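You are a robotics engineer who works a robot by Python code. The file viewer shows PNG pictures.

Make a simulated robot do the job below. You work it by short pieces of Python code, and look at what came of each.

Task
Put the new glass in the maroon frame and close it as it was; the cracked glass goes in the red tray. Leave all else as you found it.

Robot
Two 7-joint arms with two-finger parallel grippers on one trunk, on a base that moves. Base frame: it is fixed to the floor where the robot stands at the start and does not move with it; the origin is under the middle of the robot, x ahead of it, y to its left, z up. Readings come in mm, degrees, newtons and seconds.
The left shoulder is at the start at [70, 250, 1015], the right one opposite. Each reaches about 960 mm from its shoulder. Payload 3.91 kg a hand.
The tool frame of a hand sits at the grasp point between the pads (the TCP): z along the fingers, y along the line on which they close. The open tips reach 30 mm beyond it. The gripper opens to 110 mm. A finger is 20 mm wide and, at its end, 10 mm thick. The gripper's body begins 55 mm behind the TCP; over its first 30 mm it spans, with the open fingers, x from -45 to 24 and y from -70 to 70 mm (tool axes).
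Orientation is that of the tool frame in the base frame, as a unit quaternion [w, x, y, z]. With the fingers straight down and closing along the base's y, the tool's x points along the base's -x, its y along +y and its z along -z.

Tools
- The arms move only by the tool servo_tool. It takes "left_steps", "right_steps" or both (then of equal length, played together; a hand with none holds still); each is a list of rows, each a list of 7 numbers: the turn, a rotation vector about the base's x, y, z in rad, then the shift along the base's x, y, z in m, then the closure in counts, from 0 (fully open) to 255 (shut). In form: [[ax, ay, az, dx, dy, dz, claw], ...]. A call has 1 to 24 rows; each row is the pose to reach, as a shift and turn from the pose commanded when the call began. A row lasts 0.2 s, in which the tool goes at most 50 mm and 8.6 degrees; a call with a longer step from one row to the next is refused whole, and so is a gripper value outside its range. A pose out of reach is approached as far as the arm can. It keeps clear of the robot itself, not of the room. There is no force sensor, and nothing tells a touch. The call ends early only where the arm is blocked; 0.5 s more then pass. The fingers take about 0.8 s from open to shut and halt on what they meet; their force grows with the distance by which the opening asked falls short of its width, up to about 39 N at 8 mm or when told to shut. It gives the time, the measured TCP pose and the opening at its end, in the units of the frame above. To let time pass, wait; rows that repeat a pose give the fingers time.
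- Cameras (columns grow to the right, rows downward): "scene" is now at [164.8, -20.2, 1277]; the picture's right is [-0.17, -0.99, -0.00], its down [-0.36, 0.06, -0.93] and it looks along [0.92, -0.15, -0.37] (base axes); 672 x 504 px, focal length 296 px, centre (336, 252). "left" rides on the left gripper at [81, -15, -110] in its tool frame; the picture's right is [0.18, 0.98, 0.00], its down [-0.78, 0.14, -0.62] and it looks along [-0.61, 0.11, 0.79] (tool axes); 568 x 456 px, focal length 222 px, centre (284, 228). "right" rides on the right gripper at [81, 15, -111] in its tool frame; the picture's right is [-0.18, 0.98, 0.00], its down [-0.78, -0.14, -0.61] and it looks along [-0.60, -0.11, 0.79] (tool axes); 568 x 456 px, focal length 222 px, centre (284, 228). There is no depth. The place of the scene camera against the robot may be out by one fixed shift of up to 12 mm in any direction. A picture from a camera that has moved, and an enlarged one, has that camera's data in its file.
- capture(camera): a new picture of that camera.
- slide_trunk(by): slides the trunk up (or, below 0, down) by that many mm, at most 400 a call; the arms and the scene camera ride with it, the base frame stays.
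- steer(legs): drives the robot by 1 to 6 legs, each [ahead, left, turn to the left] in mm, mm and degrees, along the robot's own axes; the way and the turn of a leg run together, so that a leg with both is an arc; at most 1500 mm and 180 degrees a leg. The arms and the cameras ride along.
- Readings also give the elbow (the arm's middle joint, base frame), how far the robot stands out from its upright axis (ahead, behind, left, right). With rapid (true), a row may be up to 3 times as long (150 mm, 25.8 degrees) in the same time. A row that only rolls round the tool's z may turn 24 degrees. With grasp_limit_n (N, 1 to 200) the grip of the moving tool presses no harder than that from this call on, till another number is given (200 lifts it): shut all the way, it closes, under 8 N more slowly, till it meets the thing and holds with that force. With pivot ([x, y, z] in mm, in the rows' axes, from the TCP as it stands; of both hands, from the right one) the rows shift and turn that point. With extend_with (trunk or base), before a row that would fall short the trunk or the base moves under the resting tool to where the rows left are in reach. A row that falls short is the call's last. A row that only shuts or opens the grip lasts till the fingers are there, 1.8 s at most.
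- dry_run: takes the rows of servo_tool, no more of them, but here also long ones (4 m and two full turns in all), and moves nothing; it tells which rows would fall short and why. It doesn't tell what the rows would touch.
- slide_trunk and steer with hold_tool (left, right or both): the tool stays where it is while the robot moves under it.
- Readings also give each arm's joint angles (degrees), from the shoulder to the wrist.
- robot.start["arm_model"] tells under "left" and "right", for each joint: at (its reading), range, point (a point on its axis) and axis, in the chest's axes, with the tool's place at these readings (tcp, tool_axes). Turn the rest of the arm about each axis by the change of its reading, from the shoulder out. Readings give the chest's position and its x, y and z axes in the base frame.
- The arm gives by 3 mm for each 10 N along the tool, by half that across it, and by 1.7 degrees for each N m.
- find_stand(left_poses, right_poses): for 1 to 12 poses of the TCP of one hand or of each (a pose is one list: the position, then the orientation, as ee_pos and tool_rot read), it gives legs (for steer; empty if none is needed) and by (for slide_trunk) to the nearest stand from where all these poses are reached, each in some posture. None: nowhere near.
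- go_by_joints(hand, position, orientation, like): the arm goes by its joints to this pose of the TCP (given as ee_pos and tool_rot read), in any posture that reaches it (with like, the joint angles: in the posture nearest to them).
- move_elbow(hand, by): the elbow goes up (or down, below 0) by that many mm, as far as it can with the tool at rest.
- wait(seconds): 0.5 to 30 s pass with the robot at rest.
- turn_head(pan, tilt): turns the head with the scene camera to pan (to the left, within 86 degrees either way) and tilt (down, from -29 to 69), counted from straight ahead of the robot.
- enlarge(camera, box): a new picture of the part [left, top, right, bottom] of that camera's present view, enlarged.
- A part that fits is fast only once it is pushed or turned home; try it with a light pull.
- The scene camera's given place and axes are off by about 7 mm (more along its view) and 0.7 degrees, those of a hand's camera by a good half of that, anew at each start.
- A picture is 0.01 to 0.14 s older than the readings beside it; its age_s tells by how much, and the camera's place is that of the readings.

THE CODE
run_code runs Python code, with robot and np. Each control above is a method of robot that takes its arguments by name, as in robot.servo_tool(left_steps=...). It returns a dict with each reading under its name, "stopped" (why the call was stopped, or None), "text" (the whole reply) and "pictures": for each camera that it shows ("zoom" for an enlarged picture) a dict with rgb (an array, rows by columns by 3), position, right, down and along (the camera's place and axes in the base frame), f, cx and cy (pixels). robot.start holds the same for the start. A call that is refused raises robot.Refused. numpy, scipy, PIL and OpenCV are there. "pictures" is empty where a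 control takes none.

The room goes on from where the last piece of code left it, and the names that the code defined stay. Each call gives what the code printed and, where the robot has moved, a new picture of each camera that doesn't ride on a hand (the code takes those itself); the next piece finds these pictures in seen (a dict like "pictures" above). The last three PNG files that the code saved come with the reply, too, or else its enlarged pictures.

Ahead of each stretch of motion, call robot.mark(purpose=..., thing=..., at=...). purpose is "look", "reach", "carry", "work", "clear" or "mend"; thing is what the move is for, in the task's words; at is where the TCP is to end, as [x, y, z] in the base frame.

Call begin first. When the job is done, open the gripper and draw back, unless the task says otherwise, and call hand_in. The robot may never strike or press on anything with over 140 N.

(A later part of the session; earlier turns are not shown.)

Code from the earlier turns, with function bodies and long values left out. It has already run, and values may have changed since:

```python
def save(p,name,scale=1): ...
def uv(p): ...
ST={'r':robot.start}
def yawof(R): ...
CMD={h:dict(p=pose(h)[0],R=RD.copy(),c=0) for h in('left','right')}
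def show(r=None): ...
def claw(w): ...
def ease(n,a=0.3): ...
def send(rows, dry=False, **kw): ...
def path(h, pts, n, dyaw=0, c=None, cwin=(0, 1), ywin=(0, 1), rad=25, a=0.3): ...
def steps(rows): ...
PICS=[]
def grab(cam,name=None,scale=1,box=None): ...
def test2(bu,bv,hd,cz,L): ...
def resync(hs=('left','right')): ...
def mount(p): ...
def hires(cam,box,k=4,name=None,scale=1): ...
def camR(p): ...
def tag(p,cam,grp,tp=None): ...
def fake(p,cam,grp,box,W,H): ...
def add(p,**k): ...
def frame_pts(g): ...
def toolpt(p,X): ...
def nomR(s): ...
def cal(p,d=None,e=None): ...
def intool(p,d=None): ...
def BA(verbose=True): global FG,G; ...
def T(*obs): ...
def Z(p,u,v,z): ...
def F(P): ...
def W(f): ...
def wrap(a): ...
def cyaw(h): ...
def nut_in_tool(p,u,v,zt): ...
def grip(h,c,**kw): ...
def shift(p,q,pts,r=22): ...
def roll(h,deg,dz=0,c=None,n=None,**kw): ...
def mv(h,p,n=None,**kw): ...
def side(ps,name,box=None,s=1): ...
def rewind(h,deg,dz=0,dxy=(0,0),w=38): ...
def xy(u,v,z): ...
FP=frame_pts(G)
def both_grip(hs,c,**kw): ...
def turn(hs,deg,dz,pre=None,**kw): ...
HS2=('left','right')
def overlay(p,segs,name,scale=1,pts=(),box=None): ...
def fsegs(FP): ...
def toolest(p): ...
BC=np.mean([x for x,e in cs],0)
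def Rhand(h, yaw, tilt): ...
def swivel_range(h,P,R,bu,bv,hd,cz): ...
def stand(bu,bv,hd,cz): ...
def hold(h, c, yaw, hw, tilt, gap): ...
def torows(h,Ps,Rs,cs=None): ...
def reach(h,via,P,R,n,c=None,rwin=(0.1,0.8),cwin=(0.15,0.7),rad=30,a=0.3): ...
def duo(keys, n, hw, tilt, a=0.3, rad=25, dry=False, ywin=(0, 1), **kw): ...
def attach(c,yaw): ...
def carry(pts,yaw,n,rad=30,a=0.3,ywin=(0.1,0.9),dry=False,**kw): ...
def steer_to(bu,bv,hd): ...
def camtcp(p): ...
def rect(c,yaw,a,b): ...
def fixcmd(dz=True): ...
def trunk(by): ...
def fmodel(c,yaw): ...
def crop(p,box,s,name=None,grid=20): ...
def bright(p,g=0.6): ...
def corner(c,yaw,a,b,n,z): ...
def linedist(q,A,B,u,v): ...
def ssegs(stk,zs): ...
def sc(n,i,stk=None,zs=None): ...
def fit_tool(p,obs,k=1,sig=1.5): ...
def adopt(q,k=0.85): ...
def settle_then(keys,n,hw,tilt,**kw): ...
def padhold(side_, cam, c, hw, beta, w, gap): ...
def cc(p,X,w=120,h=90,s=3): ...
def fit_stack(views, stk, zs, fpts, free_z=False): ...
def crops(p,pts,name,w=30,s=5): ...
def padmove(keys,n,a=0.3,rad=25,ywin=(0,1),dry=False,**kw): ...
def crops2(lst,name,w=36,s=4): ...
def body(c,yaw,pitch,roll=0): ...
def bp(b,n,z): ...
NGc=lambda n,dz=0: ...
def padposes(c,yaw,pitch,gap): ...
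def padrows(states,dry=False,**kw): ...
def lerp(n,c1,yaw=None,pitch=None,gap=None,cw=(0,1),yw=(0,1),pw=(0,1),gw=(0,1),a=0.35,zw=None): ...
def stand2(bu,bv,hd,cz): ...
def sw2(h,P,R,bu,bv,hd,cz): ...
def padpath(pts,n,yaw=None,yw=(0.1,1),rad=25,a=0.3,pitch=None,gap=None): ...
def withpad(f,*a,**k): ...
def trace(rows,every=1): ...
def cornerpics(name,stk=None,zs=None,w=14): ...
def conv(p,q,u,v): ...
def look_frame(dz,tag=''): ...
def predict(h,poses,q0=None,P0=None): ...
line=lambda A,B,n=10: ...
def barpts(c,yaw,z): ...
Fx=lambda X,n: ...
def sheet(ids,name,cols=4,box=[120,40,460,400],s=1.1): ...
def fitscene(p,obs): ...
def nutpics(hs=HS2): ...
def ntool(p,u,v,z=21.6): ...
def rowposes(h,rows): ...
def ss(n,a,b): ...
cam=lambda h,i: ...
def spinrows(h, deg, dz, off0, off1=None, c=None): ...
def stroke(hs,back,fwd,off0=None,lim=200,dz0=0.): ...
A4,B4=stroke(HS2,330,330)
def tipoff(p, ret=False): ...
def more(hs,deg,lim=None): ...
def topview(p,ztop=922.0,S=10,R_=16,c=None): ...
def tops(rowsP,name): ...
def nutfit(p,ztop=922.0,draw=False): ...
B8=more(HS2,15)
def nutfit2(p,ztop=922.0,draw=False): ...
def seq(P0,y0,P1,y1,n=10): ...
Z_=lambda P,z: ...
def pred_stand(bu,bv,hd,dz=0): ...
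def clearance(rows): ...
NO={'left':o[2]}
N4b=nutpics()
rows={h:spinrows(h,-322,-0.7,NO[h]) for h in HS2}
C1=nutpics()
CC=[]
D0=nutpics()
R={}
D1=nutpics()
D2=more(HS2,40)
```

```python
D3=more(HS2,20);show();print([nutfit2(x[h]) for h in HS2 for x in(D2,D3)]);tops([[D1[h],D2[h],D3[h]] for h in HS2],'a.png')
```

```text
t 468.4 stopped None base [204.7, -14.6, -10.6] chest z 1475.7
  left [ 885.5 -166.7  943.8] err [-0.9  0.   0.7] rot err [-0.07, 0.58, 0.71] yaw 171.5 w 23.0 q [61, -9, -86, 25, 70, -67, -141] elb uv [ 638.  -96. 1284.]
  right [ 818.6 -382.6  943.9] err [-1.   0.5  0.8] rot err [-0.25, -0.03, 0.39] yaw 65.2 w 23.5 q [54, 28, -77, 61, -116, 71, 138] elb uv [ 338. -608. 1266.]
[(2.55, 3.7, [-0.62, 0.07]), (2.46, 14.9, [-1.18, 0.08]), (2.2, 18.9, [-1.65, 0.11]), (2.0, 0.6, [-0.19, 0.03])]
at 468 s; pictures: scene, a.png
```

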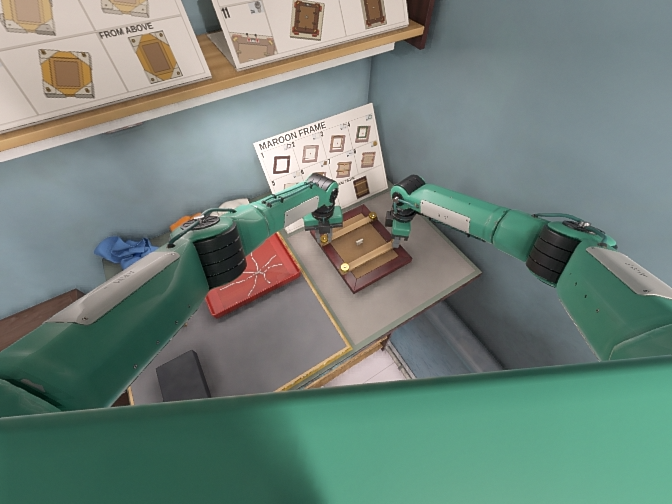

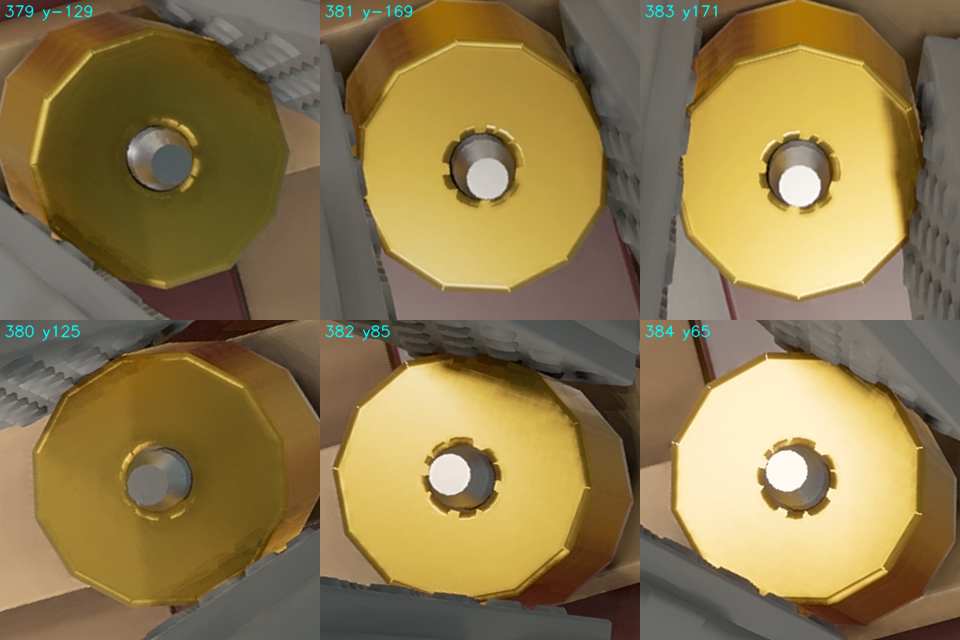

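```python
send({h:path(h,[CMD[h]['p']+[0,0,1.2]],2) for h in HS2});D4=nutpics();show()
el=xy(660,-230,1090);er=xy(600,-560,1090)
robot.mark(purpose='clear',thing='maroon frame',at=er.tolist())
both_grip(HS2,claw(45));D5=nutpics();show()
print([nutfit2(x[h]) for h in HS2 for x in(D4,D5)]);sheet([D4['left'],D5['left'],100,D4['right'],D5['right'],30],'a.png',cols=3)
n=14;rows={'left':path('left',[CMD['left']['p']+[0,0,70],el],n,c=claw(70),cwin=(0.25,0.8),rad=35),'right':path('right',[CMD['right']['p']+[0,0,70],er],n,c=claw(70),cwin=(0.25,0.8),rad=35)}
print([steps(rows[h]) for h in HS2],clearance(rows),[predict(h,rowposes(h,rows[h]))[-1] for h in HS2],min(x[0][1] for x in predict('right',rowposes('right',rows['right']))))
```

```text
t 468.9 stopped None base [204.7, -14.6, -10.6] chest z 1475.6
  left [ 885.6 -166.7  943.8] err [-0.8  0.  -0.5] rot err [-0.19, 0.48, 0.37] yaw 171.2 w 23.0 q [61, -8, -86, 26, 70, -67, -141] elb uv [ 639.  -91. 1285.]
  right [ 818.6 -382.5  943.9] err [-1.   0.6 -0.4] rot err [-0.12, 0.19, 0.13] yaw 64.9 w 23.5 q [54, 28, -77, 61, -116, 71, 138] elb uv [ 338. -606. 1271.]
t 470.2 stopped None base [204.7, -14.6, -10.6] chest z 1475.9
  left [ 887.3 -165.6  943.8] err [ 0.9  1.1 -0.5] rot err [-0.19, 0.48, 0.02] yaw 170.8 w 45.2 q [61, -8, -86, 26, 70, -68, -141] elb uv [ 640.  -94. 1285.]
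  right [ 817.4 -383.5  945.3] err [-2.2 -0.4  1. ] rot err [-0.12, 0.19, -0.53] yaw 64.3 w 45.1 q [54, 28, -77, 61, -116, 71, 138] elb uv [ 336. -608. 1268.]
[(2.44, 15.0, [-2.05, 0.23]), (2.43, 16.0, [-0.93, 0.58]), (1.74, 0.9, [-1.0, -0.09]), (2.05, 0.0, [-0.37, 0.03])]
[(np.float64(30.3), np.float64(0.0)), (np.float64(18.9), np.float64(0.0))] [93, 93, 93, 94, 103, 117, 128, 141, 155, 170, 182, 192, 197, 199] [(array([ 737.,  130., 1317.]), array([  64.,   27.,  -89.,  106.,   65.,  -86., -100.])), (array([ 253., -681., 1325.]), array([  58.,   46.,  -74.,   96., -113.,   84.,  153.]))] -681.0
at 470 s; pictures: scene, a.png
```

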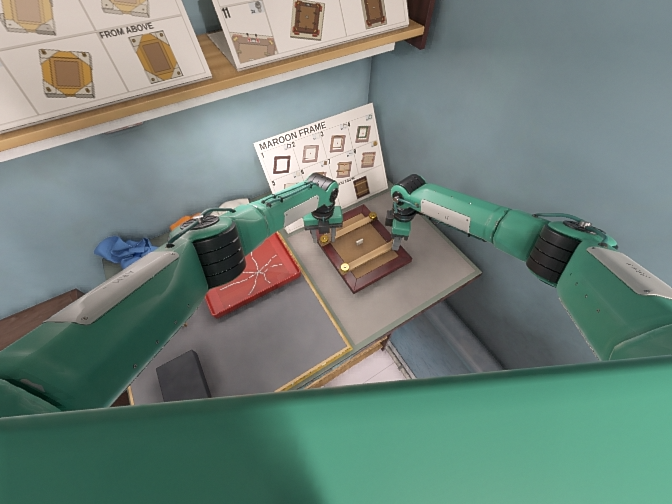

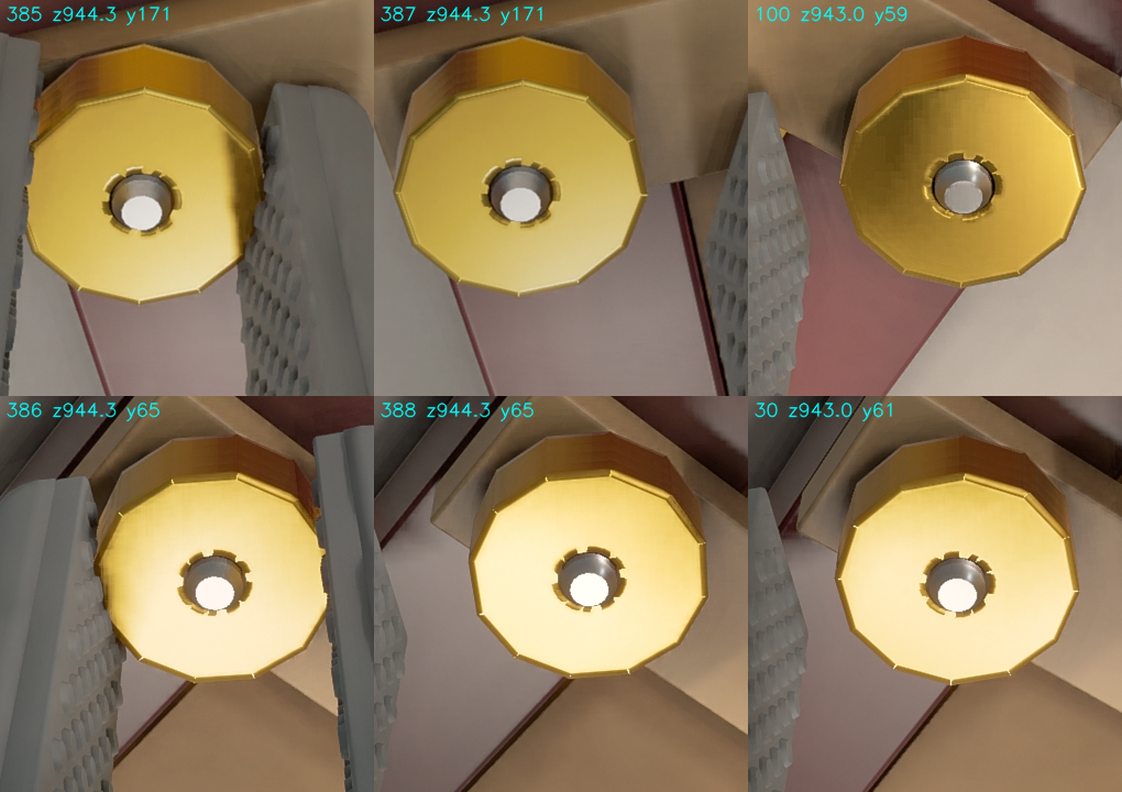

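```python
def zoomtop(p):
    im=topview(p,922.0,50,7);return im
a=[zoomtop(p) for p in(D5['right'],PICS[30])];save({'rgb':np.hstack(a)},'a.png')
save({'rgb':np.hstack([nutfit2(p,draw=True) for p in(D5['right'],PICS[30],D5['left'])])},'b.png')
```

```text
at 470 s; pictures: a.png, b.png
```

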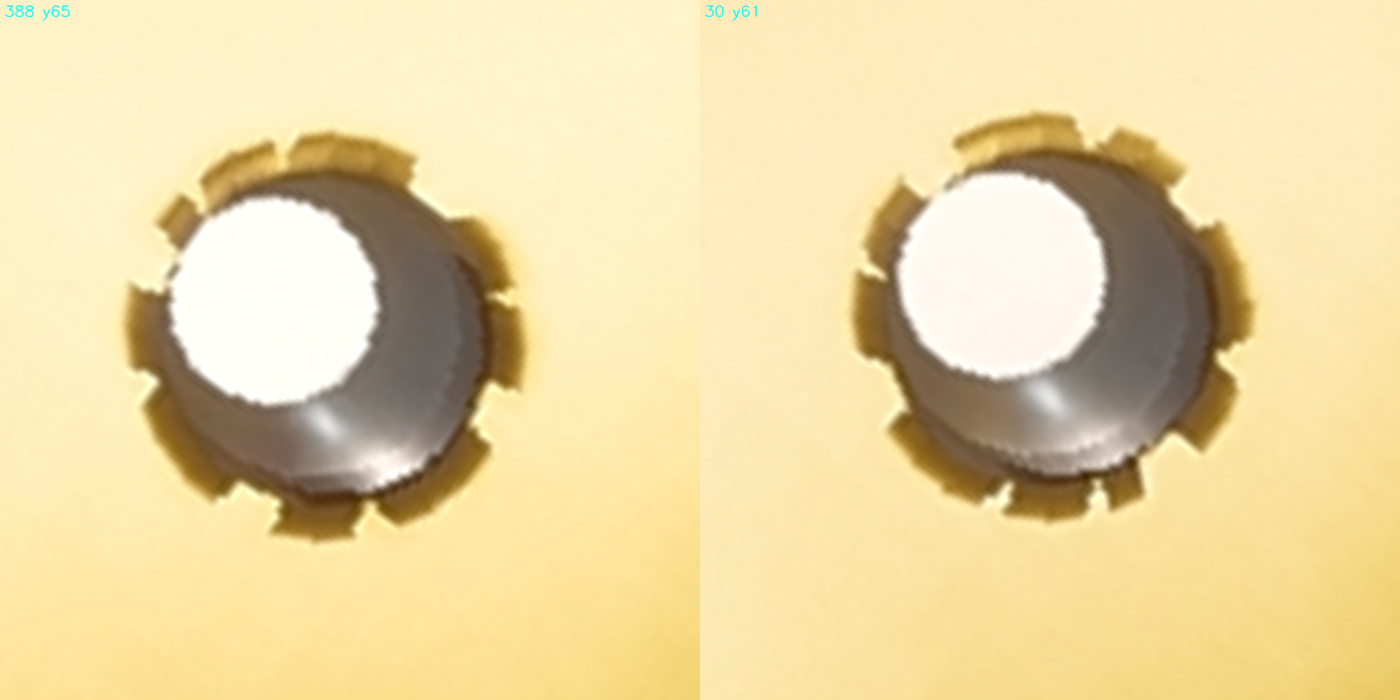

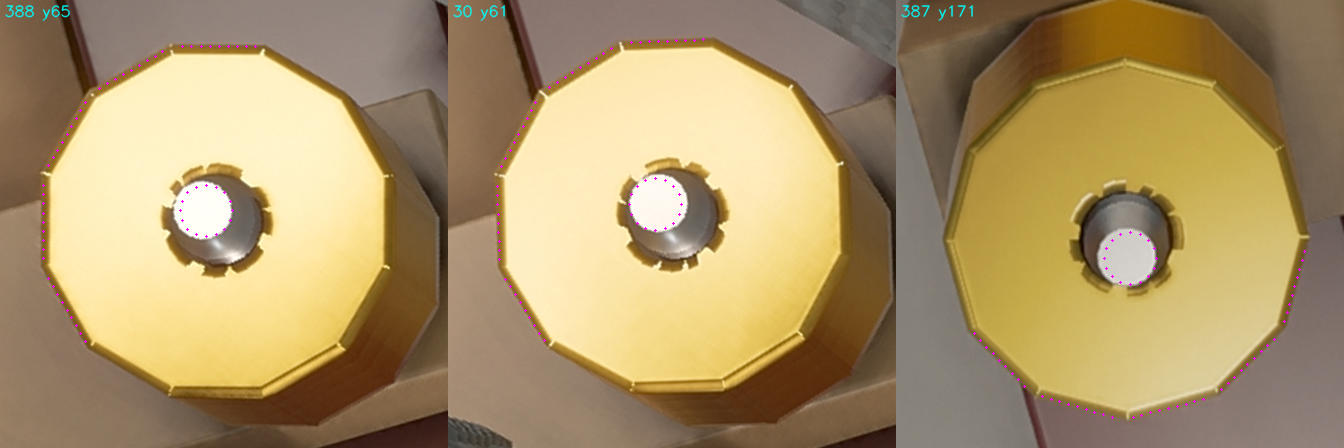

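```python
el=xy(680,-220,1080);er=xy(665,-490,1085)
n=13;rows={'left':path('left',[CMD['left']['p']+[0,0,60],el],n,c=claw(70),cwin=(0.25,0.8),rad=35),'right':path('right',[CMD['right']['p']+[0,0,60],er],n,c=claw(70),cwin=(0.25,0.8),rad=35)}
mv_=min(x[0][1] for x in predict('right',rowposes('right',rows['right'])));print([steps(rows[h]) for h in HS2],clearance(rows),mv_)
assert mv_>-665 and min(clearance(rows))>45
robot.mark(purpose='clear',thing='maroon frame',at=er.tolist())
send(rows);show()
sE=hires('scene',[130,90,500,420],4,'sE.png');side([grab('left'),grab('right')],'h.png')
```

```text
[(np.float64(31.1), np.float64(0.0)), (np.float64(20.2), np.float64(0.0))] [93, 93, 93, 98, 108, 111, 112, 115, 120, 124, 124, 125, 125] -641.0
t 473.9 stopped None base [204.7, -14.6, -10.6] chest z 1472.1
  left [ 712.7  -32.5 1080.2] err [-1.3  0.3  0.2] rot err [-0.22, 0.13, -0.09] yaw 170.7 w 69.1 q [65, 30, -90, 105, 66, -83, -102] elb uv [ 736.  146. 1320.]
  right [ 769.5 -297.3 1084.7] err [-1.2 -0.1 -0.3] rot err [-0.16, 0.04, -0.53] yaw 64.3 w 69.6 q [61, 34, -77, 90, -114, 86, 159] elb uv [ 326. -642. 1310.]
at 474 s; pictures: scene, sE.png, h.png
```

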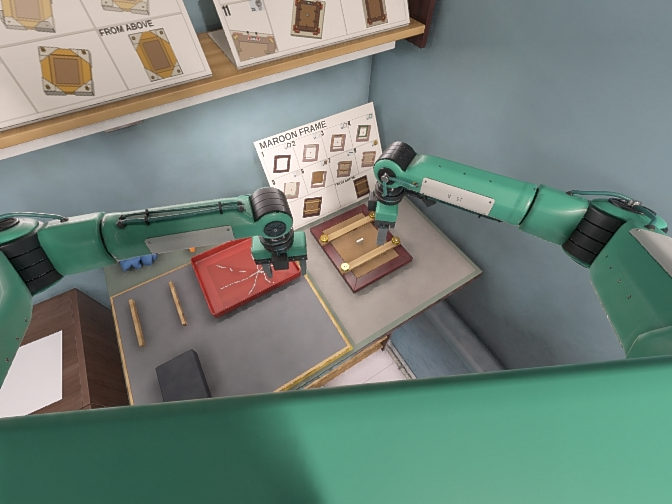

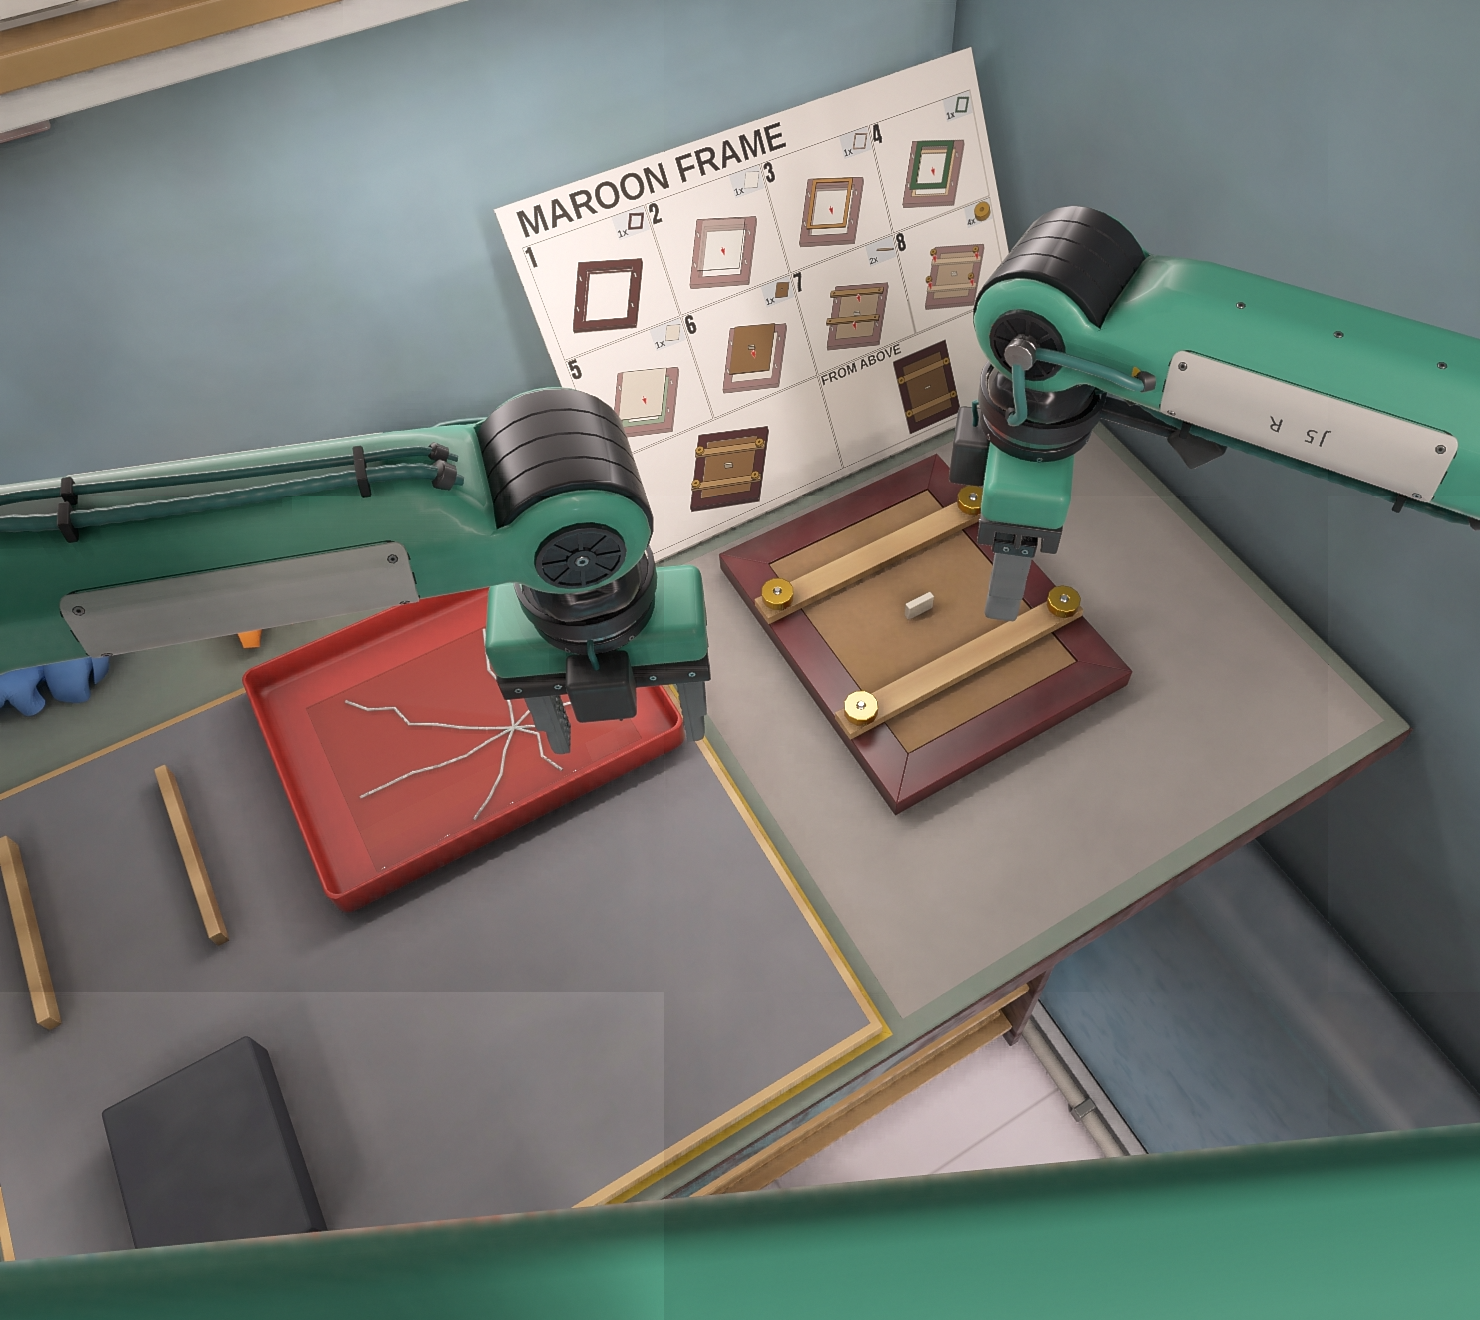

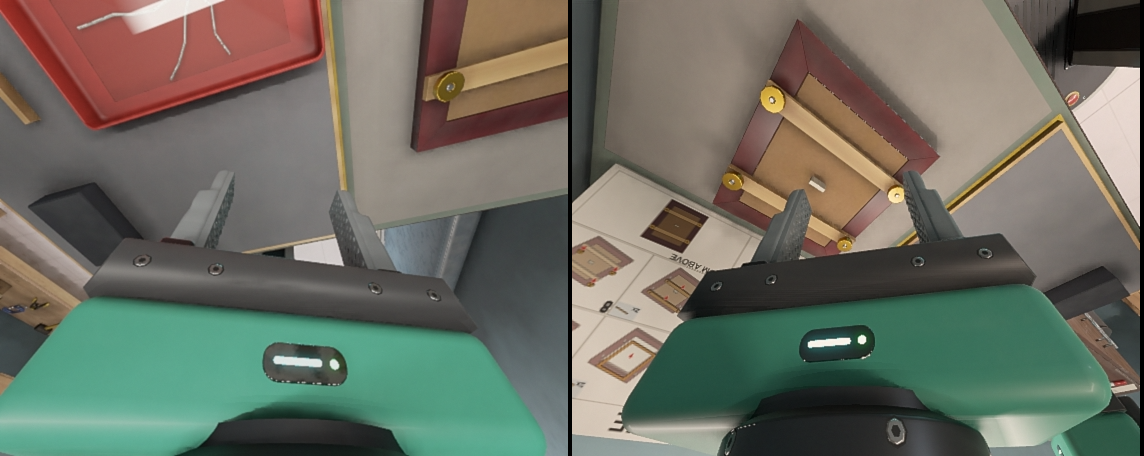

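```python
overlay(sE,fsegs(FP)+rect(np.r_[BC[:2],924.1],15.5,64.25,44.5)+rect(xy(846,-142.3,922),15.6,104,133),'sE.png',pts=[FP['s'+n] for n in('NL','NR','FL','FR')],box=[0,420,1250,1300])
r_=hires('right',[120,0,390,265],3,'r.png')
```

```text
at 474 s; pictures: sE.png, r.png
```

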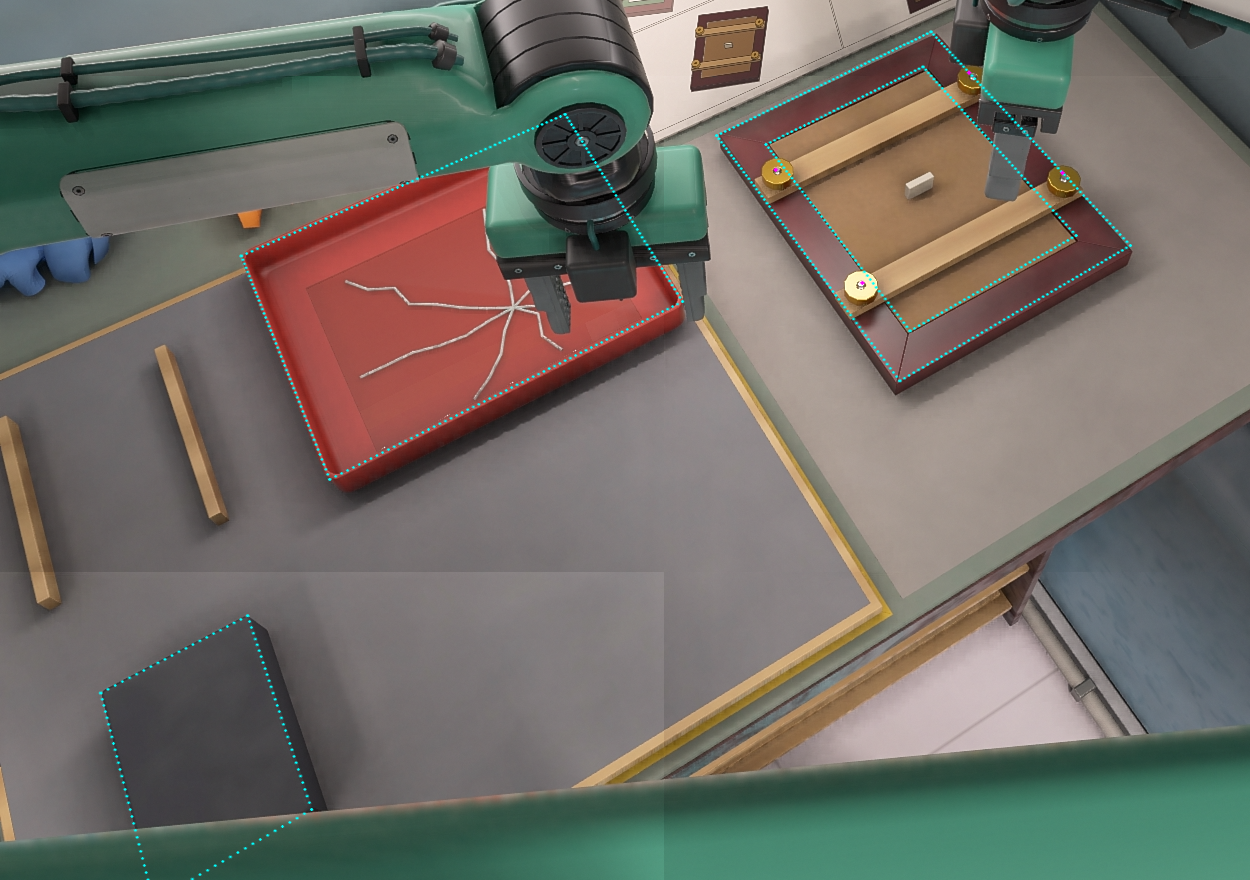

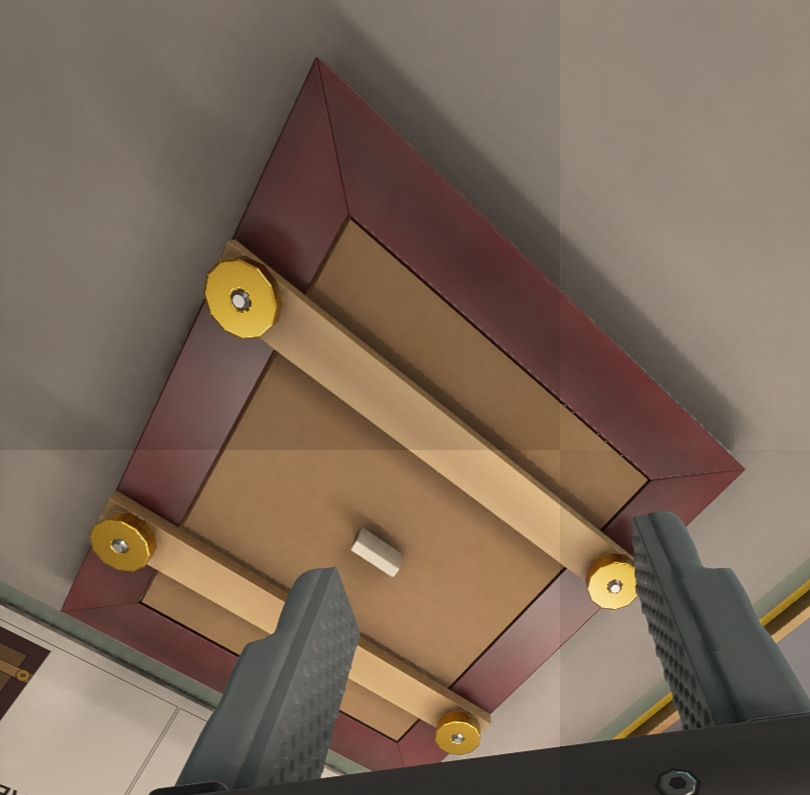

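Request:
hand_in()

```text
Handed in.
```

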